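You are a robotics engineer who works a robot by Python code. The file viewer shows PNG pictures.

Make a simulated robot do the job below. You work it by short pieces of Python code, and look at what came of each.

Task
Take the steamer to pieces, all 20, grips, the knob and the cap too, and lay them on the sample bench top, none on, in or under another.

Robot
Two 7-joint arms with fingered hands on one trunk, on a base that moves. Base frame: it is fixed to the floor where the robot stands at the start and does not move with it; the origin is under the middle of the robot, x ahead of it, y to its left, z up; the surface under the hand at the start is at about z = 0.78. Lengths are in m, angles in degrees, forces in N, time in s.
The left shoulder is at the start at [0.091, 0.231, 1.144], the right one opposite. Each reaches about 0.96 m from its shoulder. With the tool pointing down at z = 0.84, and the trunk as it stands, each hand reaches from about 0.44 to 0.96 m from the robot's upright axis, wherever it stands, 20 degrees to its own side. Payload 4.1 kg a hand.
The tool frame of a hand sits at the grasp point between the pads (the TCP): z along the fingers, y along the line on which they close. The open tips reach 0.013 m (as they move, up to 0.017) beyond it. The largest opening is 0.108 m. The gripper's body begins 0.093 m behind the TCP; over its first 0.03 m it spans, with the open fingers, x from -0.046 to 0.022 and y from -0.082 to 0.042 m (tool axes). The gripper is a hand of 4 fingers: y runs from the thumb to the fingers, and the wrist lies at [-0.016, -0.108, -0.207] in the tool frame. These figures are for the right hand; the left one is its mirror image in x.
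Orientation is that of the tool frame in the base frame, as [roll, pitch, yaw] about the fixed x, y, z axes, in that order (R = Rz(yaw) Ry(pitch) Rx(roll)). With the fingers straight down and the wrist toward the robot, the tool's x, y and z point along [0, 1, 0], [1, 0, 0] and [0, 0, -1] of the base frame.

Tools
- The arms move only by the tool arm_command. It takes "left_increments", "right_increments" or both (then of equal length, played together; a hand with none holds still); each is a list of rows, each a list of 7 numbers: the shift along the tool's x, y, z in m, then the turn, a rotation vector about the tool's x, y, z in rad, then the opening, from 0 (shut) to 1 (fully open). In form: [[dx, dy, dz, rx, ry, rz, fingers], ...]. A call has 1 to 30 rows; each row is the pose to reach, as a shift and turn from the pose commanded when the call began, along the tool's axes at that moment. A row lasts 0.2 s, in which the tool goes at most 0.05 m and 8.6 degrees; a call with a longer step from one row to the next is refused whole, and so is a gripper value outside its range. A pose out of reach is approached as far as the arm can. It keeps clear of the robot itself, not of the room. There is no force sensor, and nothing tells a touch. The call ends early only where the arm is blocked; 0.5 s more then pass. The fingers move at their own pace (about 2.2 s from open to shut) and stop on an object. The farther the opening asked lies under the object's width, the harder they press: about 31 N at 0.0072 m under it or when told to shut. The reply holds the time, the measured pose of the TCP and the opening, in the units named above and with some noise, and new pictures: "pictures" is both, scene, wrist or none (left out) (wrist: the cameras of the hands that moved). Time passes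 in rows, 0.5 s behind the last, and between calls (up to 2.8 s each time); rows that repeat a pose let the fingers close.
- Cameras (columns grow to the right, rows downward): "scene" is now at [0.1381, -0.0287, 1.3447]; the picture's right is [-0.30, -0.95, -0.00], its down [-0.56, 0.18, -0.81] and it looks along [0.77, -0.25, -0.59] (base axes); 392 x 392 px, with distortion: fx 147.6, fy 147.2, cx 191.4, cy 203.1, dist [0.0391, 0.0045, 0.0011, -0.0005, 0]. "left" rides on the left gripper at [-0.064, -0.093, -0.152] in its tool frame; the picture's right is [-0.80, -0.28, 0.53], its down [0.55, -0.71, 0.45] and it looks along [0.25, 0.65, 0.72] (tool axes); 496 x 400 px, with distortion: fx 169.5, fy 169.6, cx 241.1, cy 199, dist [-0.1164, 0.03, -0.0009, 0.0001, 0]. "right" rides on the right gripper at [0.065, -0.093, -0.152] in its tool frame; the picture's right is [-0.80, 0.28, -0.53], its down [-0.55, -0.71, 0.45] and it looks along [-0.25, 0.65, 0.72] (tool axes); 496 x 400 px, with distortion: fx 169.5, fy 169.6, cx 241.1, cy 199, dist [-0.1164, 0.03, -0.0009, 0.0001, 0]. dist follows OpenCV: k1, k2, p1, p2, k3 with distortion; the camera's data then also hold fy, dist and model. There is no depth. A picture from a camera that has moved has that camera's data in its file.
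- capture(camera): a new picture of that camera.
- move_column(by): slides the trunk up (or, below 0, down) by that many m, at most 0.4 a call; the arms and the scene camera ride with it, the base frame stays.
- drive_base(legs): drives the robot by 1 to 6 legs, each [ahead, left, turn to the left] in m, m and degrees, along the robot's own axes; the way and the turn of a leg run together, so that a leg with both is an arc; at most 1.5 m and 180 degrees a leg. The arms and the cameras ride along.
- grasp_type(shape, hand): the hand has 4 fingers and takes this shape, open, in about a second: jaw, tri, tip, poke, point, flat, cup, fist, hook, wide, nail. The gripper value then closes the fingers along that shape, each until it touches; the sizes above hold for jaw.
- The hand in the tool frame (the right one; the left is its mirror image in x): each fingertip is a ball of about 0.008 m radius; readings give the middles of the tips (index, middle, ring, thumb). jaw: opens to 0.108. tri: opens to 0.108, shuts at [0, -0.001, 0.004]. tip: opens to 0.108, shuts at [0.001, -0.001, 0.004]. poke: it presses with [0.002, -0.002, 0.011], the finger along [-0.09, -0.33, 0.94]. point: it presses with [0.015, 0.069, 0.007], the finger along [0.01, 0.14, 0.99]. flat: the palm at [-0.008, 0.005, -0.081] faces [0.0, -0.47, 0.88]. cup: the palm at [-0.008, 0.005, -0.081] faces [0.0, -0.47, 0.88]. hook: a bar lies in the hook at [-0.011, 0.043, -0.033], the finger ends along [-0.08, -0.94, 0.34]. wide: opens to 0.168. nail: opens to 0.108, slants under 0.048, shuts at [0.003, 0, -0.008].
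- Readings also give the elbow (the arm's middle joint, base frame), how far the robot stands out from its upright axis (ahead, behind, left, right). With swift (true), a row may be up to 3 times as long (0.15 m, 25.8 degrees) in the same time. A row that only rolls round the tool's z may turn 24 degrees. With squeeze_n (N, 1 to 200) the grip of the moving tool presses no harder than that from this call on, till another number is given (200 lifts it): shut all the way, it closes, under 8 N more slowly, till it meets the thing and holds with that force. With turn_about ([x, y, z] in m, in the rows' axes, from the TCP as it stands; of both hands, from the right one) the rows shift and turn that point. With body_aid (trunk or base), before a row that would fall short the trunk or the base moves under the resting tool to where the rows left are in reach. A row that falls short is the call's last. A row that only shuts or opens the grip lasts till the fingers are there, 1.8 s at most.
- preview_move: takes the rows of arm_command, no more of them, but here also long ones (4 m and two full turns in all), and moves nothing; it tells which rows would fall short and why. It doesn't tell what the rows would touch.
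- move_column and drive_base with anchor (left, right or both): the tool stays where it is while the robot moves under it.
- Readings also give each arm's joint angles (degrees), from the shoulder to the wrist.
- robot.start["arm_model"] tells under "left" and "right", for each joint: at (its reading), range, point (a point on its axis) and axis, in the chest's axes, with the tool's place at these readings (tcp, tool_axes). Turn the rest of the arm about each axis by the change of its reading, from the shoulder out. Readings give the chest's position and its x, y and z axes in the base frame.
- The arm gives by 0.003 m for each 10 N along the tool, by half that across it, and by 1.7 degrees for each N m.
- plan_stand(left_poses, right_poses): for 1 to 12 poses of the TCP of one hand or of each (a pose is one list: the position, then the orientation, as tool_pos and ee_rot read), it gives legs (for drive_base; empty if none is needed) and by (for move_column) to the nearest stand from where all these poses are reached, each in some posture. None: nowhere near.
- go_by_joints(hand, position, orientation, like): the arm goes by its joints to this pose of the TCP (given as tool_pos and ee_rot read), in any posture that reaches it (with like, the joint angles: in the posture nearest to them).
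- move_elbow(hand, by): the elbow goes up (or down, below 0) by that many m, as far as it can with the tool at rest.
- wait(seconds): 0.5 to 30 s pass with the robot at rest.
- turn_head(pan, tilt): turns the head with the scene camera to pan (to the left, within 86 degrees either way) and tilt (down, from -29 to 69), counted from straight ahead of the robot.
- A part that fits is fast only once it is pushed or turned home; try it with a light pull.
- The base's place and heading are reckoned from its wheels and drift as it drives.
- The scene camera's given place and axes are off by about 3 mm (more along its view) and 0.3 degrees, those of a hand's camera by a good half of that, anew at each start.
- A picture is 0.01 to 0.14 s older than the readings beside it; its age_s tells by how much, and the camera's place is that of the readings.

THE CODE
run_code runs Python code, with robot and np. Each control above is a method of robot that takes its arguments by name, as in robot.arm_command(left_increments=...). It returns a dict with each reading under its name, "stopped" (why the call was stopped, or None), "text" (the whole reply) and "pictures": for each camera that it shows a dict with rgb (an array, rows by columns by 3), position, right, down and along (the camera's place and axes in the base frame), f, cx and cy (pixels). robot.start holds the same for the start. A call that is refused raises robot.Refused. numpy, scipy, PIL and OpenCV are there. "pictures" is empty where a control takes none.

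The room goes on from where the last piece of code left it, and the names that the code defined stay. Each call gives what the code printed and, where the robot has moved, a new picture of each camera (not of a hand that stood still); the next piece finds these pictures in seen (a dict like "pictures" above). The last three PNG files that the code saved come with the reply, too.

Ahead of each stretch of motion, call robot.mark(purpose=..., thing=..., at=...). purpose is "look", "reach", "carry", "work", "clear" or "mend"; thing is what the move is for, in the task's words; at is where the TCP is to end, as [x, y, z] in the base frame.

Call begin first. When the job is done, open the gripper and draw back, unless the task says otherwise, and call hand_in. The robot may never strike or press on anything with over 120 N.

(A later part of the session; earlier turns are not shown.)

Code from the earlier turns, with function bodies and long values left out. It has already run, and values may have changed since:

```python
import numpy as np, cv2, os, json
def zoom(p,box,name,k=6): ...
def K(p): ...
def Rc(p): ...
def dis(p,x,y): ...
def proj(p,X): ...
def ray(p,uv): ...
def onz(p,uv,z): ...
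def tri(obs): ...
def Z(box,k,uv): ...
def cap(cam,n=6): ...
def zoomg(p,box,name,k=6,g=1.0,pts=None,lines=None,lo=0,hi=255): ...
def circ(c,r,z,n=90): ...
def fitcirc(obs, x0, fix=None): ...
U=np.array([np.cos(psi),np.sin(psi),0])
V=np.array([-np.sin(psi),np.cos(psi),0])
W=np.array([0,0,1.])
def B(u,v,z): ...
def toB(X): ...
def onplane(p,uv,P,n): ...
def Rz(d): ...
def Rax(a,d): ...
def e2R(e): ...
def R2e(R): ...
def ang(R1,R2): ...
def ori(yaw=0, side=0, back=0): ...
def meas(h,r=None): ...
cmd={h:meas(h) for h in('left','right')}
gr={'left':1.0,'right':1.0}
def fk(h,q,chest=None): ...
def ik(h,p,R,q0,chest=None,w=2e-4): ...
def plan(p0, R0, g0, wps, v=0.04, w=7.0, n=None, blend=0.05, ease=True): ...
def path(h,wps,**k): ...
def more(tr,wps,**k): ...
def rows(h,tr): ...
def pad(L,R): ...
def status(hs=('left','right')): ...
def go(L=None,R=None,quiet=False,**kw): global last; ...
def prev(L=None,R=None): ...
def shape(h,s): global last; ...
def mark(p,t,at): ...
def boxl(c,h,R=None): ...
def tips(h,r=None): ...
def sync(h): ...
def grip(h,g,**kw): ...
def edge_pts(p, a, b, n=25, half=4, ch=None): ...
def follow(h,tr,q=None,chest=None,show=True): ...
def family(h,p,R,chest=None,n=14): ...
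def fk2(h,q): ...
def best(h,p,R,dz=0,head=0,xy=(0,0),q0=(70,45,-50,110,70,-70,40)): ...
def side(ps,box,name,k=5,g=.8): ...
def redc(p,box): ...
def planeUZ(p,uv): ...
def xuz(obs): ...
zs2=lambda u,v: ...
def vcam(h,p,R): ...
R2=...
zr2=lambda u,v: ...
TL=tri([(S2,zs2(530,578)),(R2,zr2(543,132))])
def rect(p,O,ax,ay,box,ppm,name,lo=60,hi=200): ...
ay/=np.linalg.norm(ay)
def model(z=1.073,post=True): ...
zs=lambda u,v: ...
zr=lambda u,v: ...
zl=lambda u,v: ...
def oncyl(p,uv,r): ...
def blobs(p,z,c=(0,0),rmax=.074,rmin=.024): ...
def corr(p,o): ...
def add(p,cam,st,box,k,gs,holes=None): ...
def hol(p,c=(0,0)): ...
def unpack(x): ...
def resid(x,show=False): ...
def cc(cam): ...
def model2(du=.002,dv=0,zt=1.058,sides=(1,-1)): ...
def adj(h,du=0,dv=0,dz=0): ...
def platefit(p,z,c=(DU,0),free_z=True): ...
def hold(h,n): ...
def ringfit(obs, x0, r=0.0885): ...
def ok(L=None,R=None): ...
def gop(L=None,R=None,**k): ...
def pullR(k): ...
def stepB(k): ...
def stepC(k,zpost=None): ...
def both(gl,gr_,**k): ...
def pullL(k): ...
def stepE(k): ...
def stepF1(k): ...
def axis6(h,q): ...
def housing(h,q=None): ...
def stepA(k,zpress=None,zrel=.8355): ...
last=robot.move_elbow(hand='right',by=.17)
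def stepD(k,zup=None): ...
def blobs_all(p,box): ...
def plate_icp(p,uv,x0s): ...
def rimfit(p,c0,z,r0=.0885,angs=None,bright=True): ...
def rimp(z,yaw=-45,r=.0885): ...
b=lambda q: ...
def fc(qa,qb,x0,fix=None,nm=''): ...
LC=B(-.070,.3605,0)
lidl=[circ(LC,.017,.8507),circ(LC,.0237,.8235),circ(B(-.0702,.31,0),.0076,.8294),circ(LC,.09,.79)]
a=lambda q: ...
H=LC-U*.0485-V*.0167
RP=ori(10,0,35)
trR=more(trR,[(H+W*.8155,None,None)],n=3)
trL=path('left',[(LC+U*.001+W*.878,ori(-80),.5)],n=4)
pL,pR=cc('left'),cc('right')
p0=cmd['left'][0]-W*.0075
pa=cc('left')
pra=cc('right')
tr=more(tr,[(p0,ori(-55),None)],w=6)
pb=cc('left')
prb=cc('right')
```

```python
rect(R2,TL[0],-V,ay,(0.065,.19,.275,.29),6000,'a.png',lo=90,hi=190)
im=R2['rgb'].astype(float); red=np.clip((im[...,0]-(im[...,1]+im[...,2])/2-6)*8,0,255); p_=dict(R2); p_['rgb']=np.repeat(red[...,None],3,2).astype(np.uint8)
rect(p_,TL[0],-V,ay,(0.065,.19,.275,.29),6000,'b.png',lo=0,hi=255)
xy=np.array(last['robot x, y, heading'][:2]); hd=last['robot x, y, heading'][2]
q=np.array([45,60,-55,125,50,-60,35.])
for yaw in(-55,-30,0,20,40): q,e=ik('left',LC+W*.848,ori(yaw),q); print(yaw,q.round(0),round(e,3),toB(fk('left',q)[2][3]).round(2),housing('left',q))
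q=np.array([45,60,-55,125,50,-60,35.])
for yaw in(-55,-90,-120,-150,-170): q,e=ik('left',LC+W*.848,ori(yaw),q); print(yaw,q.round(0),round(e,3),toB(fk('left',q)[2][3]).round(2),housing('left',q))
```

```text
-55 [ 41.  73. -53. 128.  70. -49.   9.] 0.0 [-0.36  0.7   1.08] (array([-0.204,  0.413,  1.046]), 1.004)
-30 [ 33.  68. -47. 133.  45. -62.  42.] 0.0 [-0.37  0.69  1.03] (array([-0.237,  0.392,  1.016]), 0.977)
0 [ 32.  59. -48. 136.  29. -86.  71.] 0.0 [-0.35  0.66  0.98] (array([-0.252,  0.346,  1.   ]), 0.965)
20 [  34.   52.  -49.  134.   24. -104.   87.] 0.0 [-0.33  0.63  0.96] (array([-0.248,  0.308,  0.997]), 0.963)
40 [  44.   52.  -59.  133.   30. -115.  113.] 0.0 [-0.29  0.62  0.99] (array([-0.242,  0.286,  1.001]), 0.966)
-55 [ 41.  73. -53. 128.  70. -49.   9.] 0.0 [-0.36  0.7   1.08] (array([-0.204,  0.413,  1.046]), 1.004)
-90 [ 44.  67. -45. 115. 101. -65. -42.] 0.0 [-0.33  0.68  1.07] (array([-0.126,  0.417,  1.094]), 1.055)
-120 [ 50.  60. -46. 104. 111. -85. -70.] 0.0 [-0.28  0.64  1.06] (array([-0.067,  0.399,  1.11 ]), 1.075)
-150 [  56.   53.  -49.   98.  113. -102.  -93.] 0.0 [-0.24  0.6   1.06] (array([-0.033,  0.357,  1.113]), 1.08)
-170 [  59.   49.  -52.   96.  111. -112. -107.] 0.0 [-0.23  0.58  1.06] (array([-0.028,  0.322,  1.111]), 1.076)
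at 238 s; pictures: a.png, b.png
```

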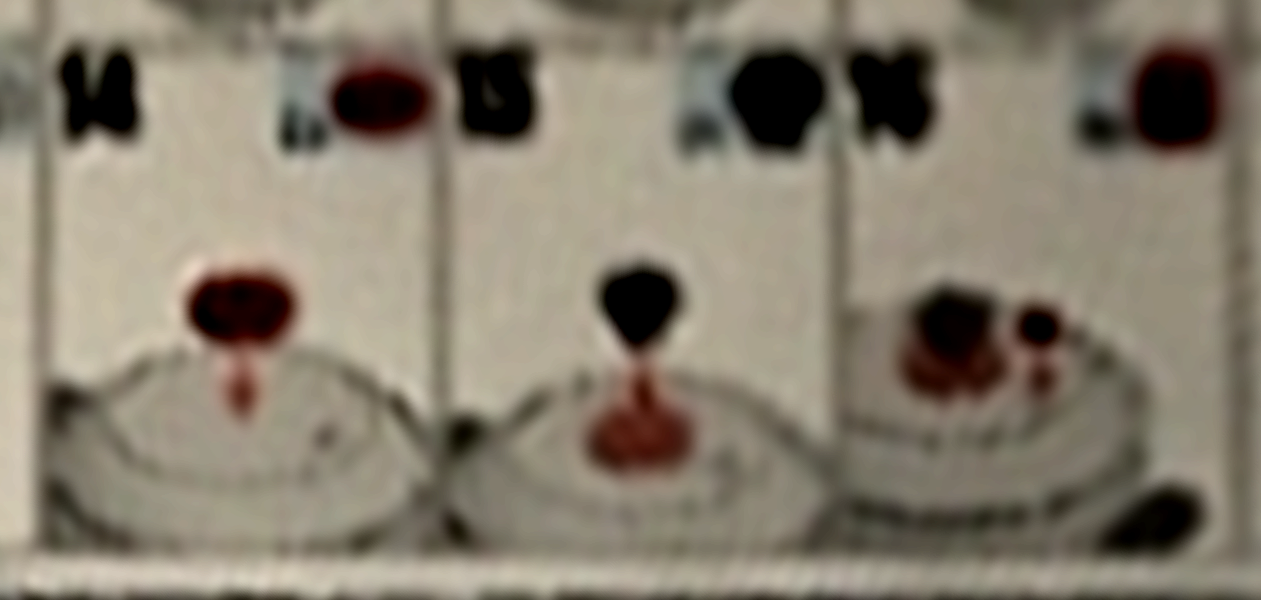

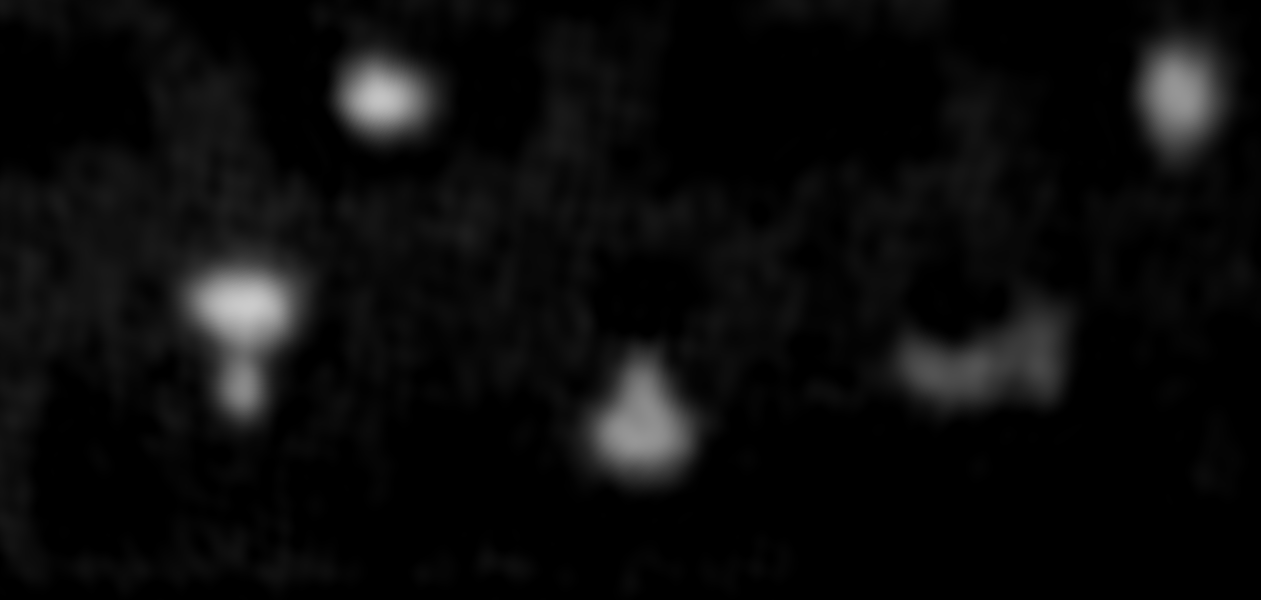

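```python
mark('clear','the lid',B(-.14,.17,.87))
gop(R=path('right',[(H-U*.01+W*.85,None,None),(B(-.14,.17,.87),ori(35,0,28),None)],blend=.02,v=.035))
mark('work','unscrew the knob',cmd['left'][0])
last=robot.move_elbow(hand='left',by=-.16); status(['left'])
pa=cc('left'); pra=cc('right'); za=meas('left')[0][2]
p0=cmd['left'][0]-W*.001+U*.0005
gop(path('left',[(p0,ori(20),None)],w=8)); print(last['left_fingertips'],meas('left')[0][2]-za)
pb=cc('left'); prb=cc('right')
c=proj(pra,LC+W*.83).astype(int); print(c)
side([pra,prb],(c[0]-35,c[1]-40,c[0]+35,c[1]+35),'a.png',9)
side([pa,pb],(215,175,355,335),'b.png',5)
```

```text
t 241.1
right B [-0.1393  0.1696  0.8702] err mm [ 0.7 -0.4  0.2] rot [ 0.   0.2 -0.1] w 0.0002 q [66.5, 39.9, -102.3, 135.9, -15.0, -76.0, 99.3] elb [-0.1943 -0.2725  1.0456]
left B [-0.0692  0.3616  0.8482] err mm [-0.2  1.1  0.2] rot [-0.3  0.1  0. ] w 0.0236 q [37.6, 72.6, -47.3, 128.6, 70.2, -51.3, 7.5] elb [-0.3624  0.7022  1.0693]
t 245.6
left B [-0.069   0.3609  0.8484] err mm [-0.5  0.4  1.4] rot [-0.3 -0.1  0.2] w 0.0229 q [33.1, 51.4, -47.3, 135.4, 23.2, -104.8, 86.6] elb [-0.3318  0.6254  0.9538]
[[-0.01, 0.0192, 0.0044], [0.0087, 0.0209, 0.0036], [0.0267, -0.0048, -0.071], [0.0011, -0.0216, 0.003]] 0.000200000000000089
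[177 164]
at 246 s; pictures: scene, right, left, a.png, b.png
```

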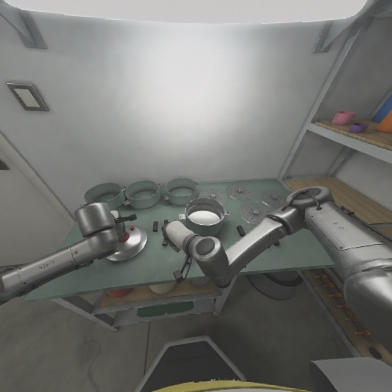

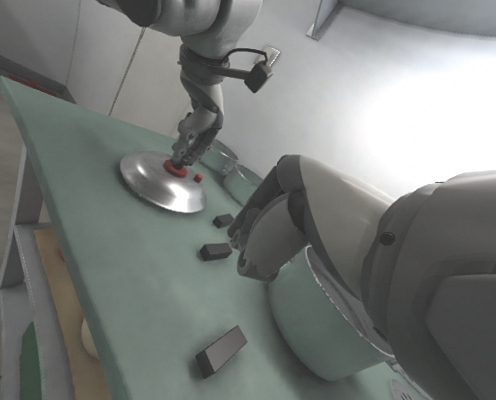

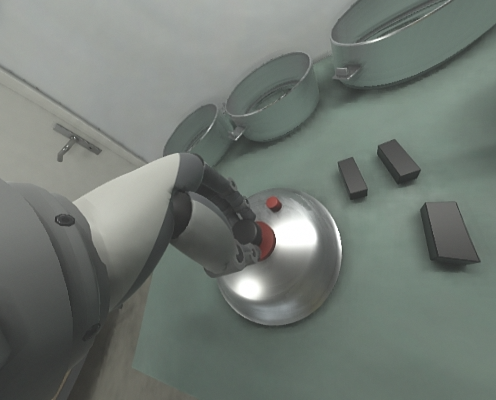

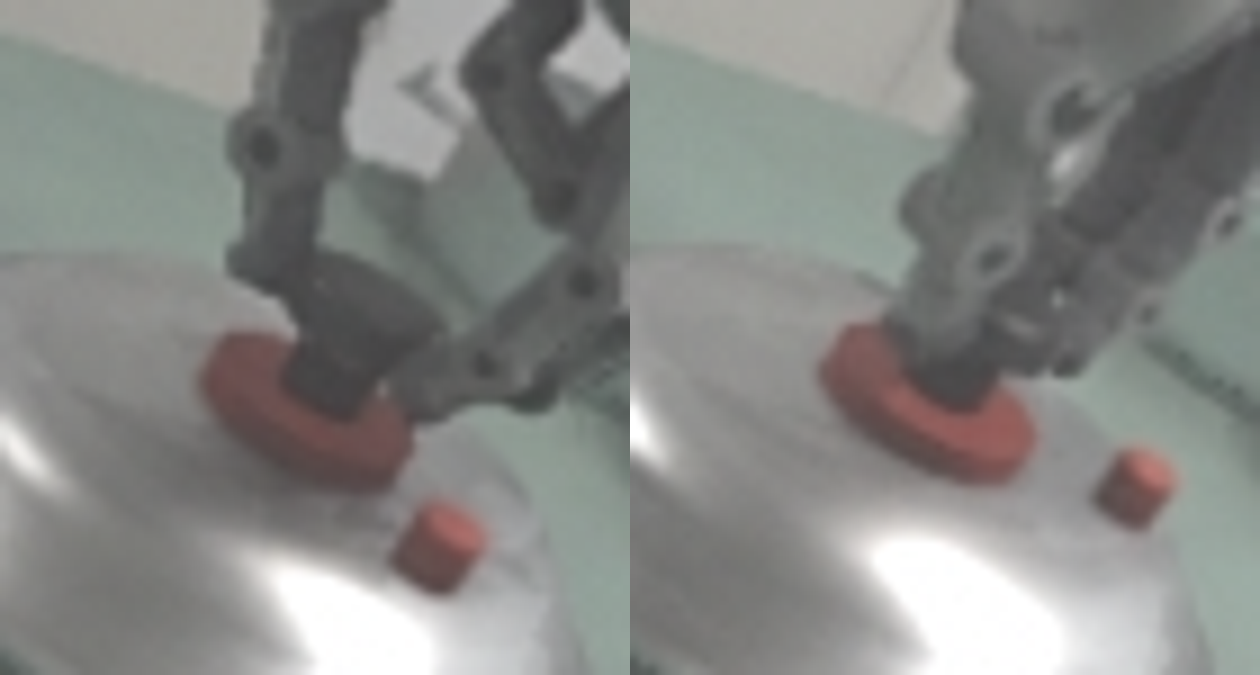

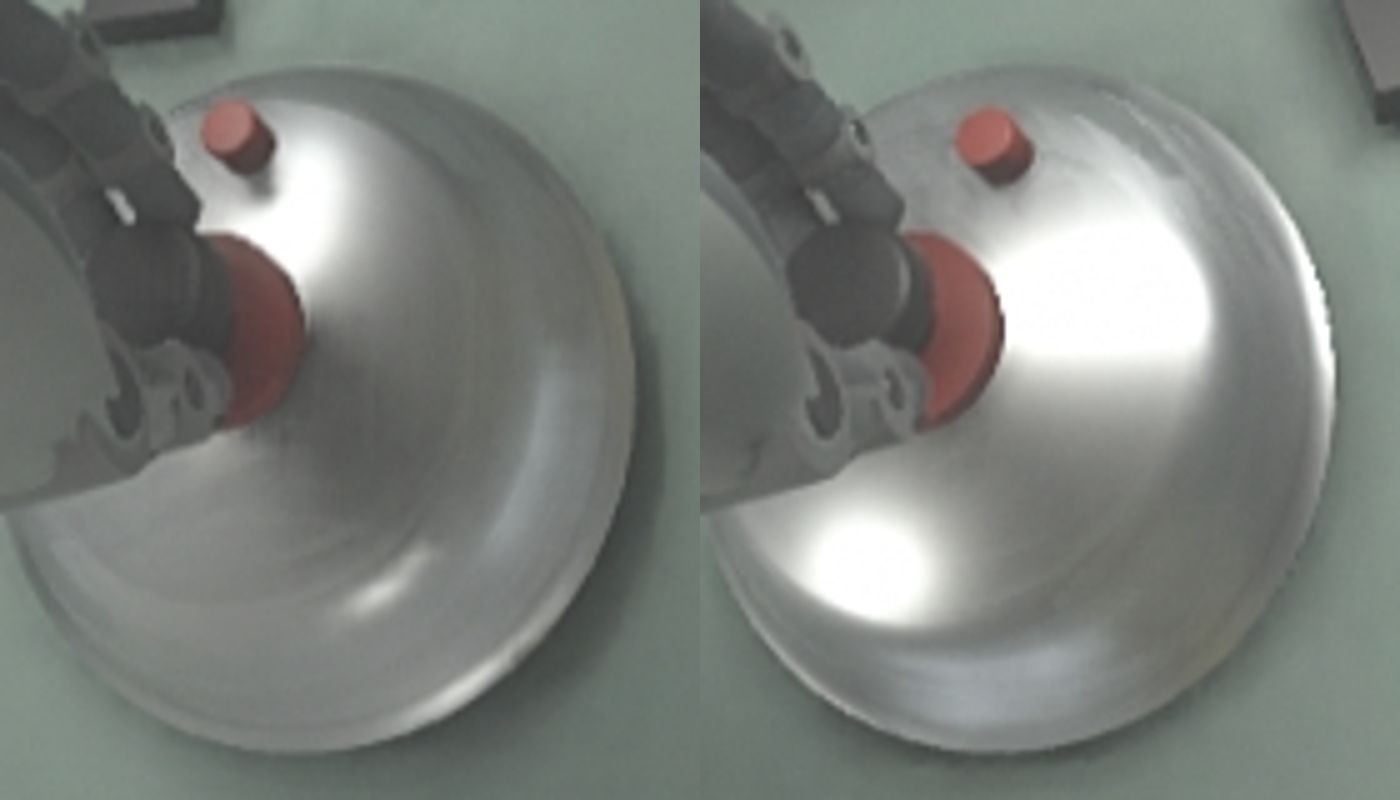

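```python
mark('reach','the knob',LC+W*.8465)
go(L=path('left',[(cmd['left'][0],None,.48)],n=2),quiet=True); print(last['left_width'])
shape('right','fist'); gr['right']=0.
RF=ori(42,0,10); pip=np.array([-.008,.033,-.024])
def fistpose(r,z,az=-138): 
    P=LC+r*(U*np.cos(np.radians(az))+V*np.sin(np.radians(az)))+W*z; return P-RF@pip
mark('reach','the lid, to hold it down',fistpose(.042,.823))
trL=path('left',[(LC+U*.0005+W*.8465,ori(-58),None)],w=8)
trR=path('right',[(fistpose(.10,.88),RF,None),(fistpose(.05,.85),None,None)],n=len(trL))
q=follow('right',trR); print(housing('right',q)); print(last['right_width'])
gop(trL,trR); print(last['right_fingertips'])
pL,pR=cc('left'),cc('right')
zoomg(pL,(200,110,420,330),'a.png',4.5,.7,lines=lidl[:2],pts=np.r_[tips('left'),tips('right'),[meas('right')[0]+meas('right')[1]@pip]])
zoomg(pR,(130,100,330,330),'b.png',4.5,.8,lines=lidl[:2],pts=np.r_[tips('left'),tips('right')])
```

```text
0.0537
fist 0.0002 [[0.0083, 0.0176, -0.0177], [-0.0101, -0.0077, -0.0586], [-0.027, -0.0119, -0.0618], [0.0103, 0.0255, -0.0304]]
[ 77.  19. -98. 115.  17. -66.  92.] maxerr 0.0 elb [-0.15 -0.12  1.07] wr [-0.2   0.23  0.97]
(array([-0.275,  0.16 ,  0.935]), 0.906)
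0.0002
t 251.8
left B [-0.0698  0.3616  0.8476] err mm [-0.3  1.1  1.1] rot [-0.2 -0.2  0.1] w 0.0529 q [38.5, 72.9, -48.2, 127.9, 72.9, -50.5, 3.2] elb [-0.3655  0.6963  1.0787]
right B [-0.1323  0.3136  0.8197] err mm [ 1.3 -0.4 -0.9] rot [-0.1  0.  -0.2] w 0.0002 q [76.8, 18.5, -97.9, 115.6, 17.0, -67.4, 92.3] elb [-0.1509 -0.1186  1.0679]
[[0.0092, 0.0141, -0.0173], [-0.0101, -0.0078, -0.0617], [-0.0272, -0.0099, -0.0673], [0.0092, 0.0208, -0.0303]]
at 252 s; pictures: scene, right, left, a.png, b.png
```

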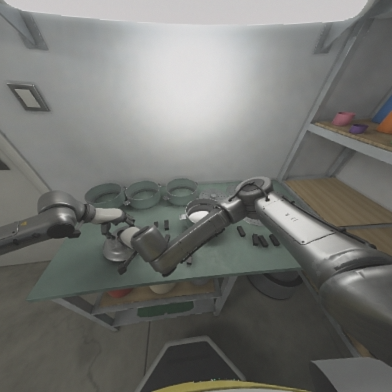

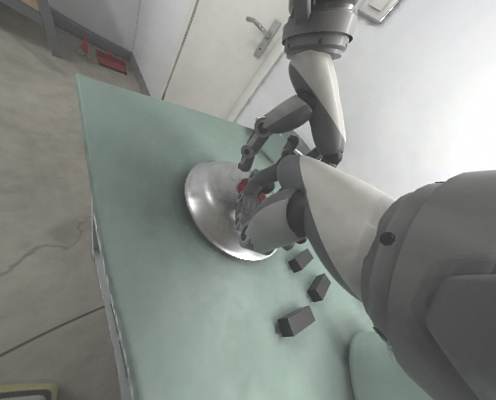

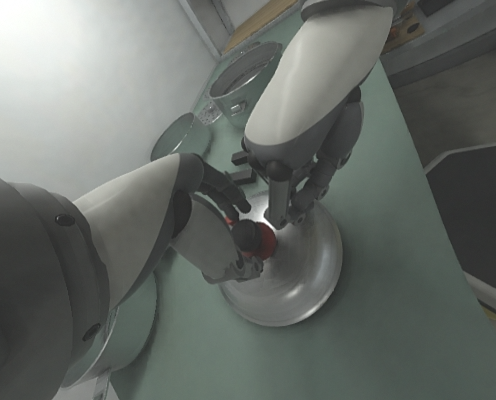

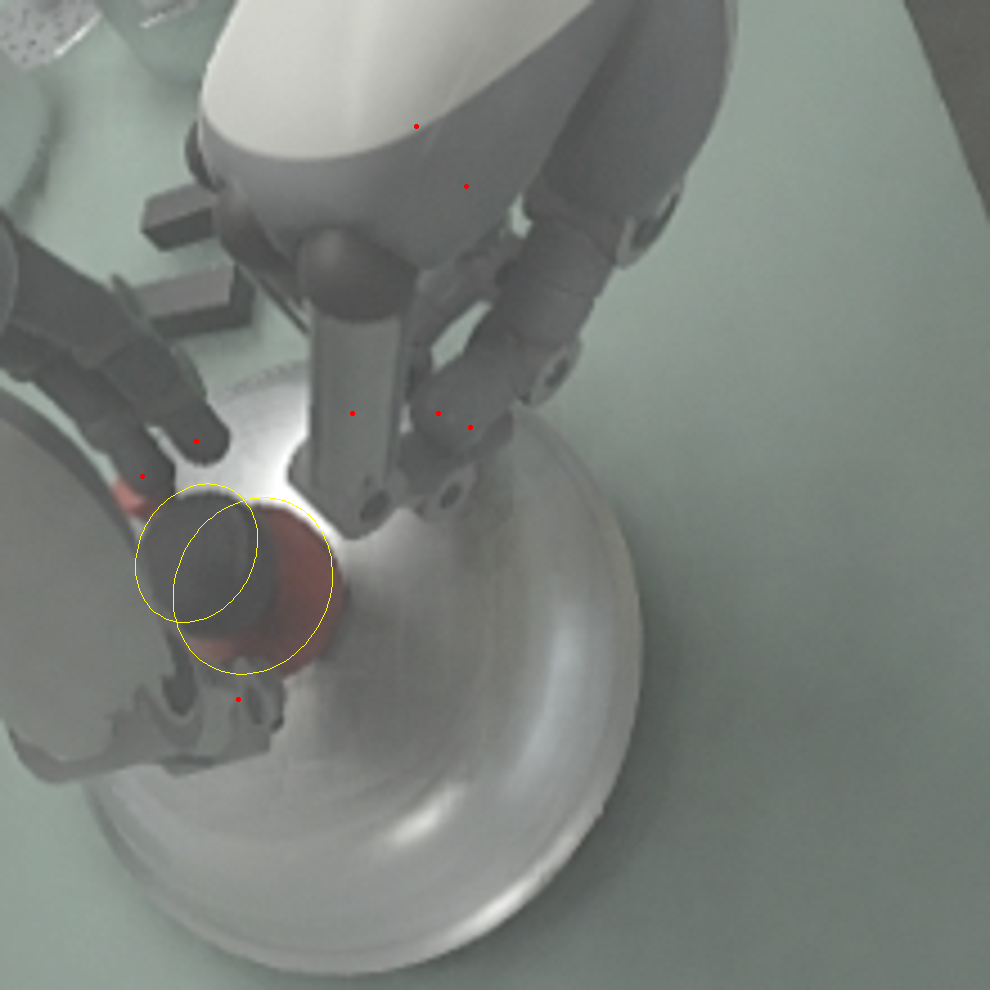

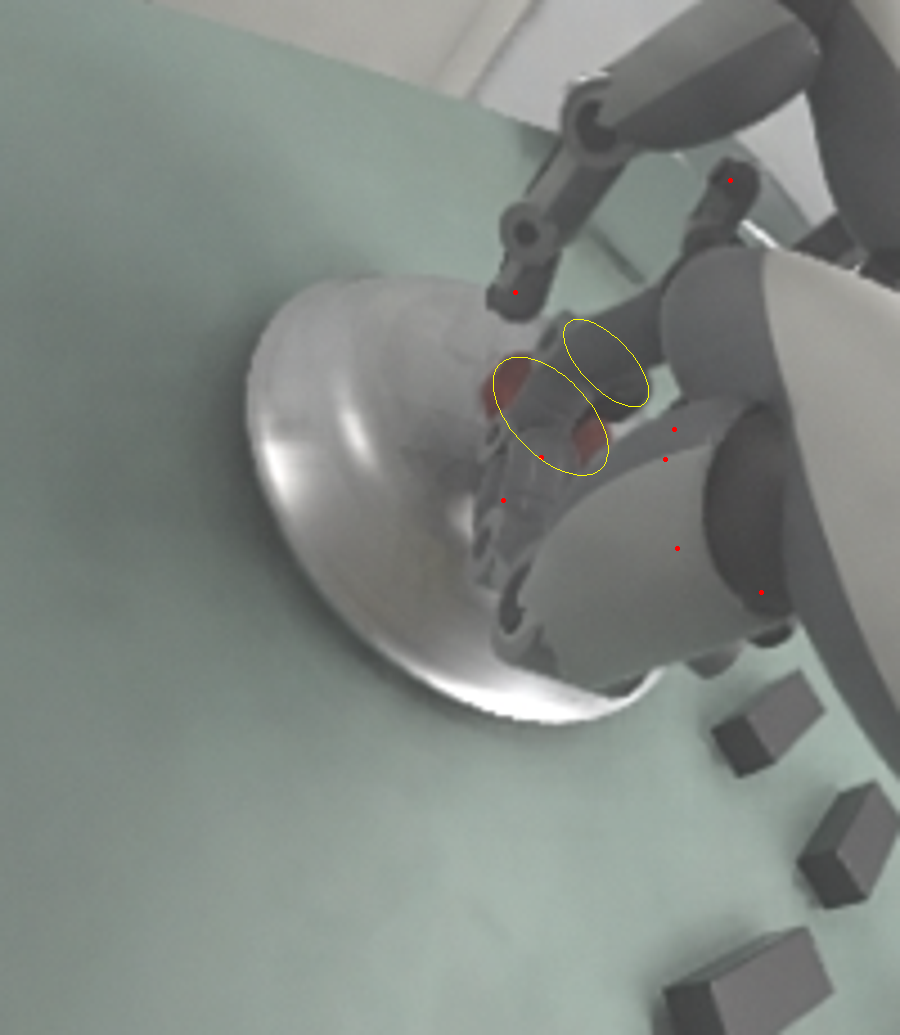

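```python
import inspect
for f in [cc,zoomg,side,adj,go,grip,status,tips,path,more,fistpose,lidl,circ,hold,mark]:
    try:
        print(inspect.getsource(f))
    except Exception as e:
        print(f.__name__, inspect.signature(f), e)
status()
print(cmd,gr)
```

```text
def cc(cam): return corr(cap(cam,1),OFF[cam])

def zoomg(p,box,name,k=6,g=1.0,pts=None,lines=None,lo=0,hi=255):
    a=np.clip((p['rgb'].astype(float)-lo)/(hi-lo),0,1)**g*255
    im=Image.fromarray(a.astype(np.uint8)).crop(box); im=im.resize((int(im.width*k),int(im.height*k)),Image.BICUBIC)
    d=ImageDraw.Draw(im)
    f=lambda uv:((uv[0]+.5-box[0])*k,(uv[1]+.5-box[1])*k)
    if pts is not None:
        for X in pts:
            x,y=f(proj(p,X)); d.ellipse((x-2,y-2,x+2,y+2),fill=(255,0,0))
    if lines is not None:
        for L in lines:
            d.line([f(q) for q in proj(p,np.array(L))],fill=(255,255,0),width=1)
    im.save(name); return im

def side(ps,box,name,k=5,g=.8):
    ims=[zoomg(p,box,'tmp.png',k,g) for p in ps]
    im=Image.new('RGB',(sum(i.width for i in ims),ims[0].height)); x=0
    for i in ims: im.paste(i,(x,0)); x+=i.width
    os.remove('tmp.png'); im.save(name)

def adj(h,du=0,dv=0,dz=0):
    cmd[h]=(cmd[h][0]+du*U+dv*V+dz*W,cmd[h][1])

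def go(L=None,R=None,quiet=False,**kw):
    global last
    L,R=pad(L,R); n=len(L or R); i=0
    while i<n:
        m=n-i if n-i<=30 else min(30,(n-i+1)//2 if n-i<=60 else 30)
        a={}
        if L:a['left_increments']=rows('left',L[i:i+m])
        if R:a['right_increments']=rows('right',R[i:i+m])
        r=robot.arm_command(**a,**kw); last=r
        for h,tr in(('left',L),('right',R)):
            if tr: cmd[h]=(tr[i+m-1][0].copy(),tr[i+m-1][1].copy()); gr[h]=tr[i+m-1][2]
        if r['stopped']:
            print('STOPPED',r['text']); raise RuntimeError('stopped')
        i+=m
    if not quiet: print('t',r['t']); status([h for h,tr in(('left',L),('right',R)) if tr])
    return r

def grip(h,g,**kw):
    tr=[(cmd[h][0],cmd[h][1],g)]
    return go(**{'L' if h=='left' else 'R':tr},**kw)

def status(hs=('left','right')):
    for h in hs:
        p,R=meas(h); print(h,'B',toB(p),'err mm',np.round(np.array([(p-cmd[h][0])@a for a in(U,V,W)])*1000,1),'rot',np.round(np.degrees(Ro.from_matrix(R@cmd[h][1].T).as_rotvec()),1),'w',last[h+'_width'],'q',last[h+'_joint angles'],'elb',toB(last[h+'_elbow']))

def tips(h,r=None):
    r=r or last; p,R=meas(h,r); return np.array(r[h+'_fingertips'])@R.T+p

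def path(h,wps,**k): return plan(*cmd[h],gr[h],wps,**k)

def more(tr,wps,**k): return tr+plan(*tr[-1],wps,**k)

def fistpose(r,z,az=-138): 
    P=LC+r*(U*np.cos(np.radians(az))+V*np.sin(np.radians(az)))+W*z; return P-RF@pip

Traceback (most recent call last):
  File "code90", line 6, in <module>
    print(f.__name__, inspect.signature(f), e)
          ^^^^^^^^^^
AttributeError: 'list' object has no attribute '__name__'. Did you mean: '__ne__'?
at 252 s; pictures: none, as the robot has not moved
```

```python
status()
print({h:(toB(cmd[h][0])) for h in cmd},gr)
print('tipsL',[toB(x) for x in tips('left')]); print('tipsR',[toB(x) for x in tips('right')])
pl=cc('left'); pr=cc('right'); ps=cc('scene')
for nm,p in (('l',pl),('r',pr),('s',ps)):
    c=proj(p,LC+W*0.83); print(nm,c)
    c=np.array(c).ravel().astype(int)
    hw=90 if nm!='s' else 45
    zoomg(p,(c[0]-hw,c[1]-hw,c[0]+hw,c[1]+hw),nm+'.png',k=900/(2*hw),g=.8)
```

```text
left B [-0.0698  0.3616  0.8476] err mm [-0.3  1.1  1.1] rot [-0.2 -0.2  0.1] w 0.0529 q [38.5, 72.9, -48.2, 127.9, 72.9, -50.5, 3.2] elb [-0.3655  0.6963  1.0787]
right B [-0.1323  0.3136  0.8197] err mm [ 1.3 -0.4 -0.9] rot [-0.1  0.  -0.2] w 0.0002 q [76.8, 18.5, -97.9, 115.6, 17.0, -67.4, 92.3] elb [-0.1509 -0.1186  1.0679]
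{'left': array([-0.0695,  0.3605,  0.8465]), 'right': array([-0.1336,  0.314 ,  0.8206])} {'left': 0.48, 'right': 0.0}
tipsL [array([-0.0592,  0.3281,  0.8435]), array([-0.0438,  0.3378,  0.8439]), array([-0.0512,  0.383 ,  0.9081]), array([-0.0853,  0.392 ,  0.8455])]
tipsR [array([-0.1303,  0.3277,  0.8392]), array([-0.1392,  0.2939,  0.8792]), array([-0.1301,  0.2792,  0.8843]), array([-0.127 ,  0.3307,  0.8531])]
l [252.0591 237.3567]
r [255.11   188.9062]
s [123.2946 235.6647]
at 252 s; pictures: l.png, r.png, s.png
```

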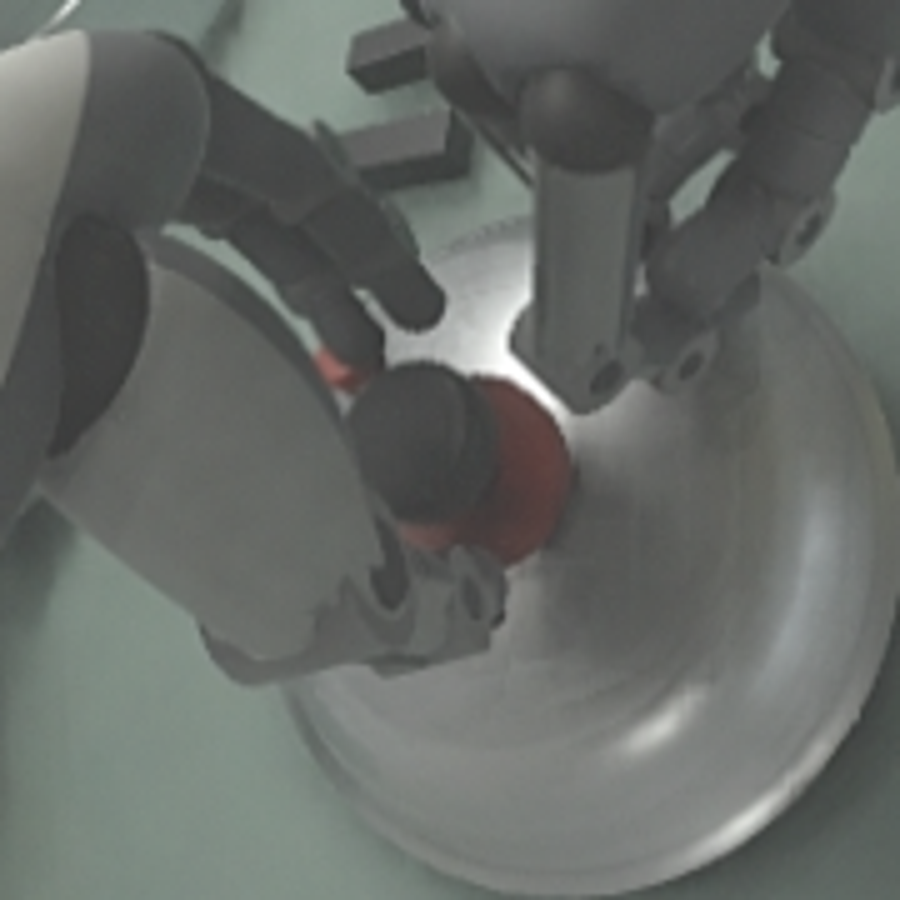

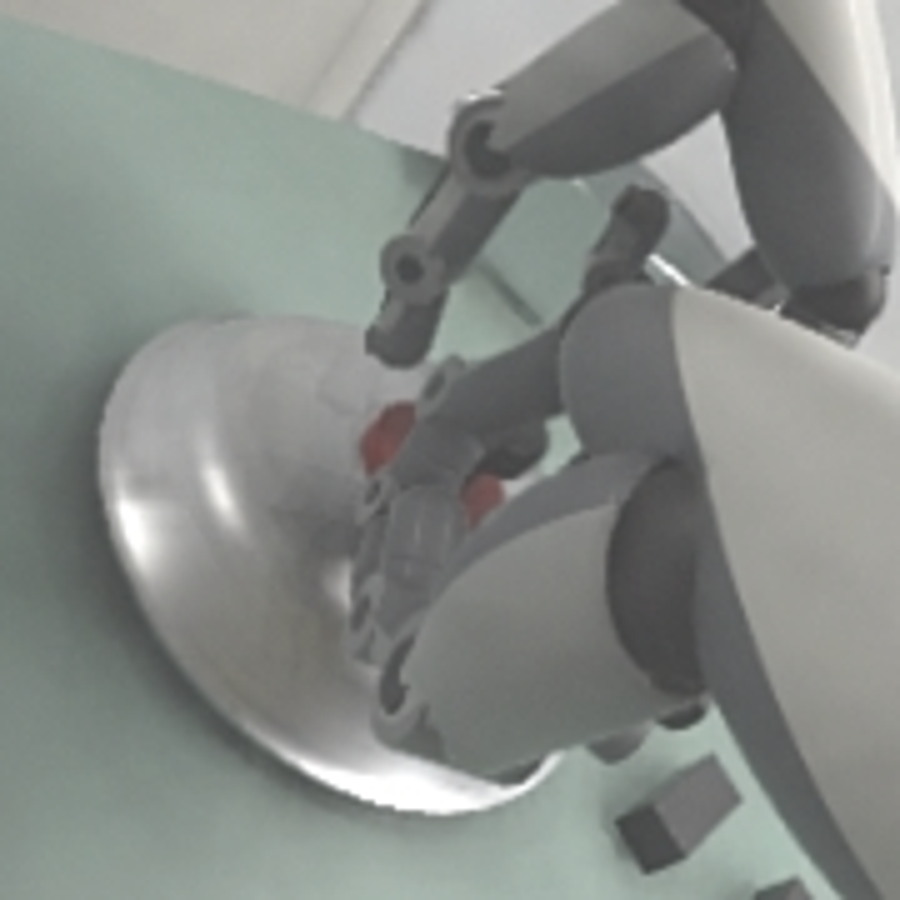

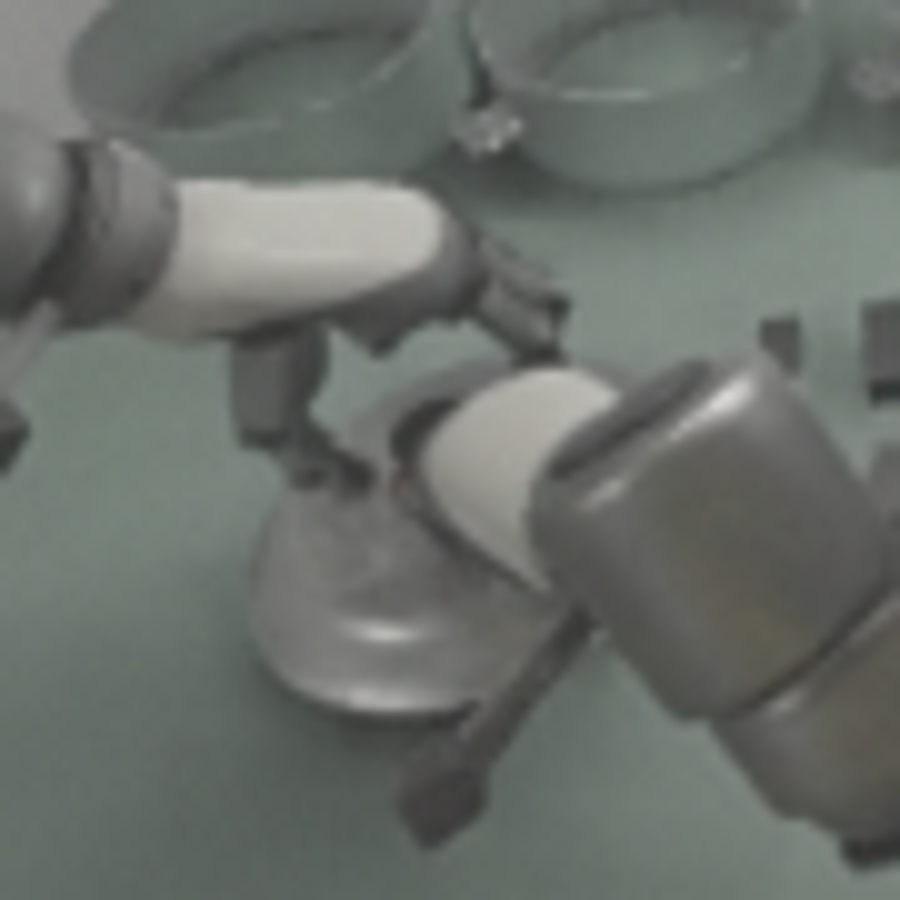

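```python
def un(box,k,x,y): return (box[0]+x/k-.5, box[1]+y/k-.5)
bl=(252-90,237-90,252+90,237+90); br=(255-90,188-90,255+90,188+90)
T=list(tips('right'))+list(tips('left'))
ls=[circ(LC,.0237,.8235),circ(LC,.017,.8507),circ(LC,.09,.79)]
zoomg(pl,(252-40,237-60,252+80,237+30),'l.png',k=8,g=.7,pts=T,lines=ls)
zoomg(pr,(255-50,188-50,255+50,188+70),'r.png',k=8,g=.7,pts=T,lines=ls)
print(pip)
```

```text
[-0.008  0.033 -0.024]
at 252 s; pictures: l.png, r.png
```

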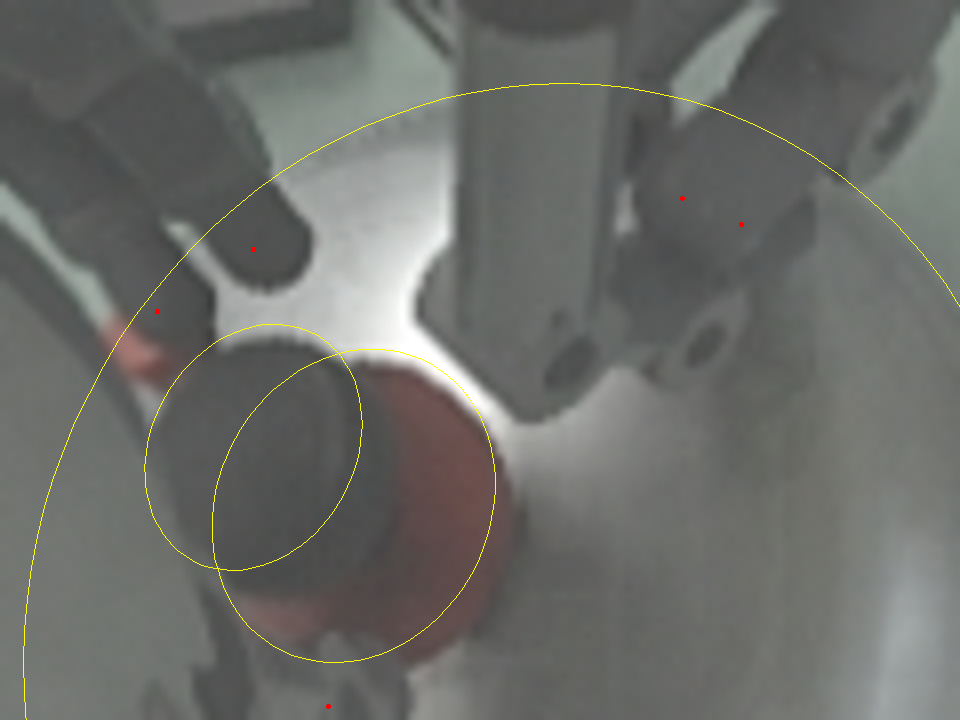

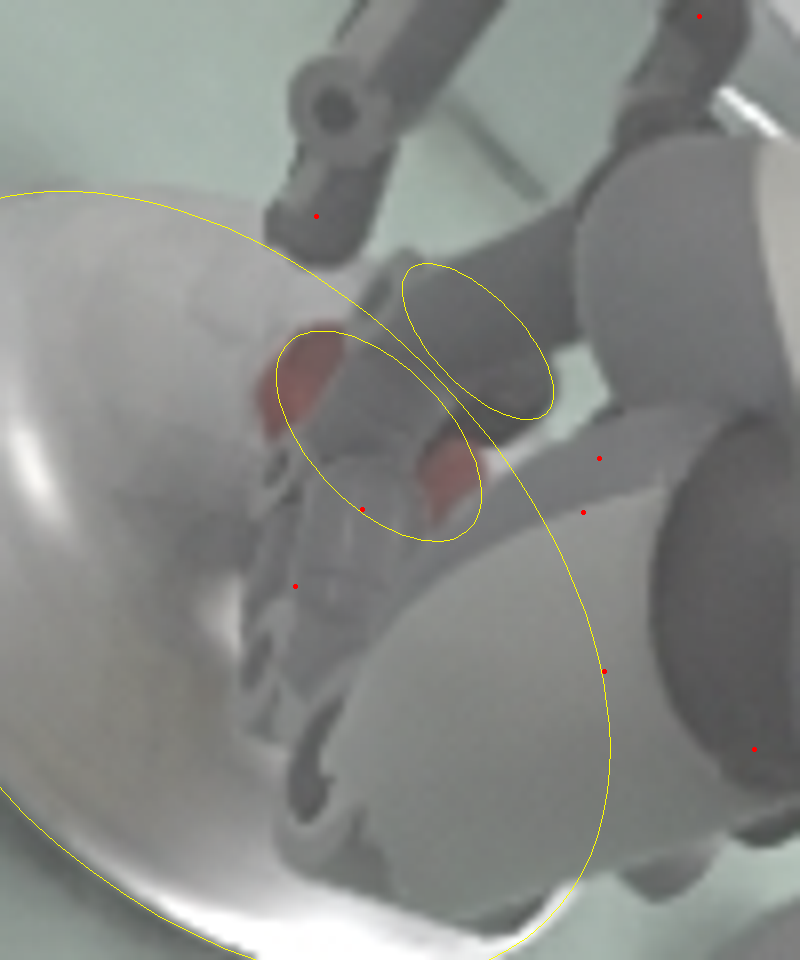

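```python
bl=(252-40,237-60,252+80,237+30); br=(255-50,188-50,255+50,188+70)
for nm,a,b in (('pip',(570,365),(385,290)),('dip',(705,345),(278,470))):
    X,e=tri([(pl,un(bl,8,*a)),(pr,un(br,8,*b))]); p,R=meas('right')
    d=toB(X)-toB(LC)
    print(nm,toB(X),e,'tool',np.round(R.T@(X-p),4),'r',np.hypot(d[0],d[1]),np.degrees(np.arctan2(d[1],d[0])))
# disc outline points, left picture (outer edge = bottom edge on the near side)
for z in (.8155,.8235):
    P=np.array([toB(onz(pl,un(bl,8,*q),z)) for q in [(380,362),(430,375),(480,420),(510,480),(517,530),(500,590),(460,640),(415,665)]])
    print(z,np.round(P[:,:2]-toB(LC)[:2],4).tolist(), np.round(np.linalg.norm(P[:,:2]-toB(LC)[:2],axis=1),4))
print(toB(pl['position']),toB(pr['position']))
```

```text
pip [-0.1198  0.3558  0.8685] [array([-1.2, -1.3]), array([-1.3, -0.2])] tool [ 0.0231  0.0452 -0.0417] r 0.05004164944544494 -174.61429924666584
dip [-0.1267  0.3444  0.8428] [array([-0.7, -0.7]), array([-0.8, -0.2])] tool [ 0.0193  0.0283 -0.0185] r 0.05897034003436539 -164.19545339914632
0.8155 [[0.0025, -0.0246], [-0.0068, -0.0223], [-0.0162, -0.015], [-0.0221, -0.0058], [-0.0241, 0.0015], [-0.0225, 0.0101], [-0.0173, 0.0176], [-0.0109, 0.0217]] [0.0247 0.0233 0.022  0.0229 0.0241 0.0247 0.0247 0.0242]
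0.8235 [[-0.0022, -0.0215], [-0.011, -0.0193], [-0.02, -0.0123], [-0.0257, -0.0036], [-0.0275, 0.0034], [-0.026, 0.0116], [-0.0211, 0.0187], [-0.0149, 0.0227]] [0.0217 0.0222 0.0235 0.0259 0.0277 0.0285 0.0282 0.0271]
[-0.1724  0.4048  0.996 ] [-0.2649  0.2789  0.956 ]
at 252 s; pictures: none, as the robot has not moved
```

```python
p0,R0=cmd['right']
dip=np.array([0.009,0.0283,-0.0185]); d=toB(p0+R0@dip)-toB(LC); print(d,np.hypot(d[0],d[1]))
inn=-(d[0]*U+d[1]*V)/np.hypot(d[0],d[1])
p1=p0+inn*0.011-W*0.016; p2=p0+inn*0.011-W*0.034
mark('work','lid',p2)
tr=path('right',[(p1,None,None),(p2,None,None)],v=0.008,blend=0.005)
gop(R=tr)
print('tipsR',last['right_fingertips'])
pl=cc('left'); pr=cc('right')
ls=[circ(LC,.0237,.8235),circ(LC,.017,.8507),circ(LC,.09,.79)]
zoomg(pl,(252-70,237-80,252+100,237+100),'l.png',k=5,g=.7,lines=ls)
zoomg(pr,(255-90,188-90,255+90,188+90),'r.png',k=5,g=.7,lines=ls)
```

```text
[-0.0513 -0.0233  0.8438] 0.0563014029985146
t 253.5
right B [-0.1239  0.3193  0.7998] err mm [-0.3  0.7 13.2] rot [ 1. -1. -0.] w 0.0002 q [74.7, 17.6, -98.8, 111.3, 13.9, -63.9, 92.5] elb [-0.1559 -0.117   1.0511]
tipsR [[0.0094, 0.0136, -0.0199], [-0.0101, -0.0078, -0.0617], [-0.0272, -0.0099, -0.0673], [0.0094, 0.0223, -0.0325]]
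at 253 s; pictures: scene, right, l.png, r.png
```

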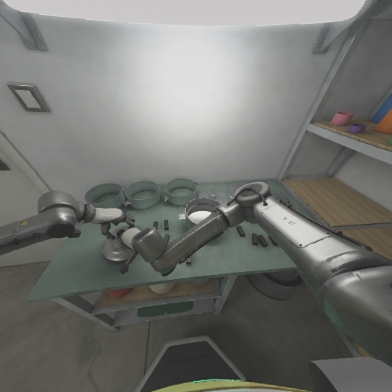

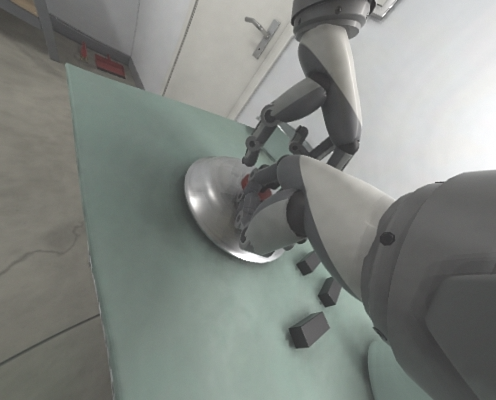

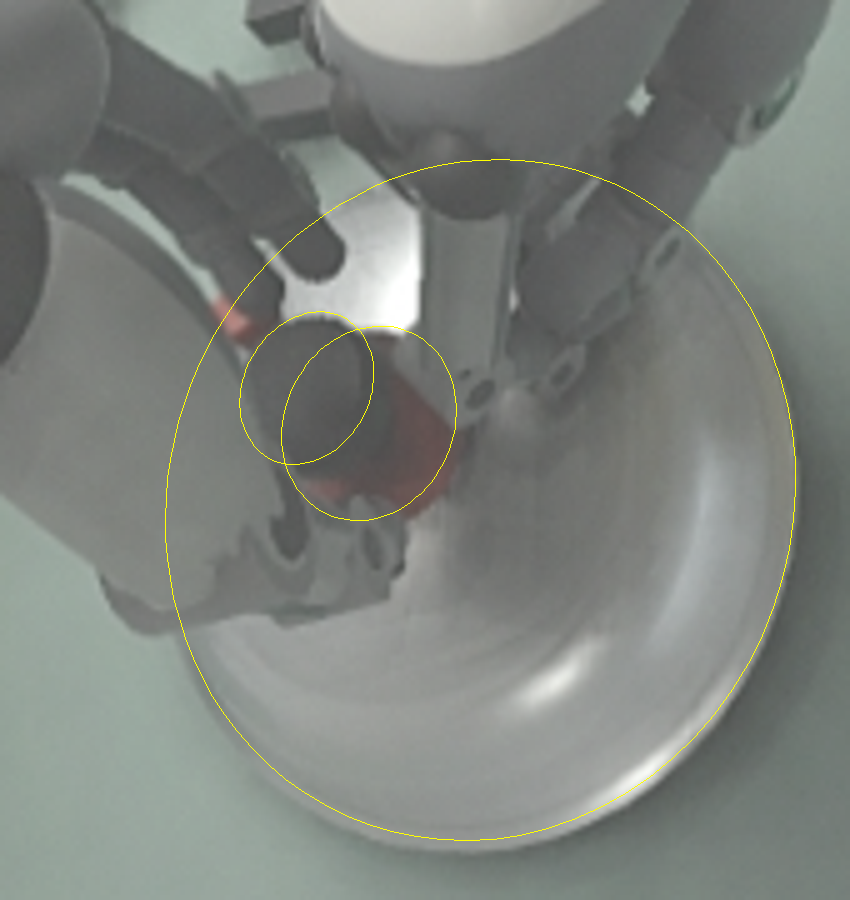

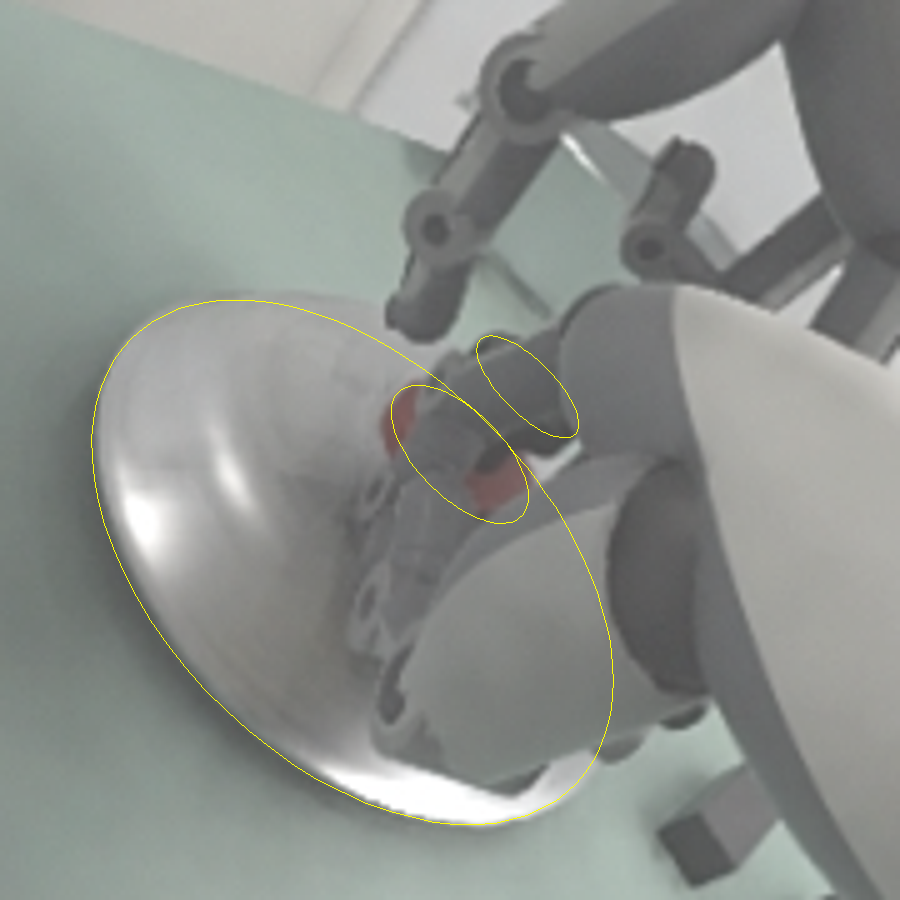

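```python
pL,RL=cmd['left']; pR,RR=cmd['right']
pL1=pL-W*0.0015-U*0.001
mark('reach','knob',pL1)
go(L=[(pL1,RL,0.40),(pL1,RL,0.33)],R=[(pR-W*.002,RR,0.),(pR-W*.004,RR,0.)])
grip('left',0.0)
status(['right']); print([toB(x) for x in tips('left')])
pl0=cc('left'); pr0=cc('right')
zoomg(pl0,(252-70,237-80,252+100,237+100),'l.png',k=5,g=.7,lines=ls)
zoomg(pr0,(255-90,188-90,255+90,188+90),'r.png',k=5,g=.7,lines=ls)
```

```text
t 254.9
left B [-0.0719  0.3618  0.8455] err mm [-1.4  1.3  0.5] rot [-0.3 -0.2  0.2] w 0.037 q [38.3, 72.9, -48.3, 127.3, 73.2, -50.2, 2.7] elb [-0.3639  0.698   1.0743]
right B [-0.1239  0.3182  0.7989] err mm [-0.3 -0.4 16.3] rot [ 1.5 -1.2 -0. ] w 0.0002 q [74.1, 17.8, -98.9, 111.3, 12.8, -63.6, 92.6] elb [-0.1566 -0.1208  1.0445]
t 255.8
left B [-0.072   0.3621  0.8454] err mm [-1.5  1.6  0.4] rot [-0.3 -0.2  0.2] w 0.0294 q [38.2, 72.9, -48.3, 127.4, 73.2, -50.2, 2.7] elb [-0.3639  0.698   1.0743]
right B [-0.1238  0.3183  0.7985] err mm [-0.3 -0.3 15.9] rot [ 1.4 -1.1  0.1] w 0.0002 q [74.1, 17.8, -98.9, 111.3, 12.9, -63.6, 92.6] elb [-0.1566 -0.1208  1.0445]
[array([-0.0693,  0.3409,  0.8415]), array([-0.0521,  0.3467,  0.8412]), array([-0.0539,  0.3837,  0.9077]), array([-0.084 ,  0.3816,  0.842 ])]
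at 256 s; pictures: scene, left, l.png, r.png
```

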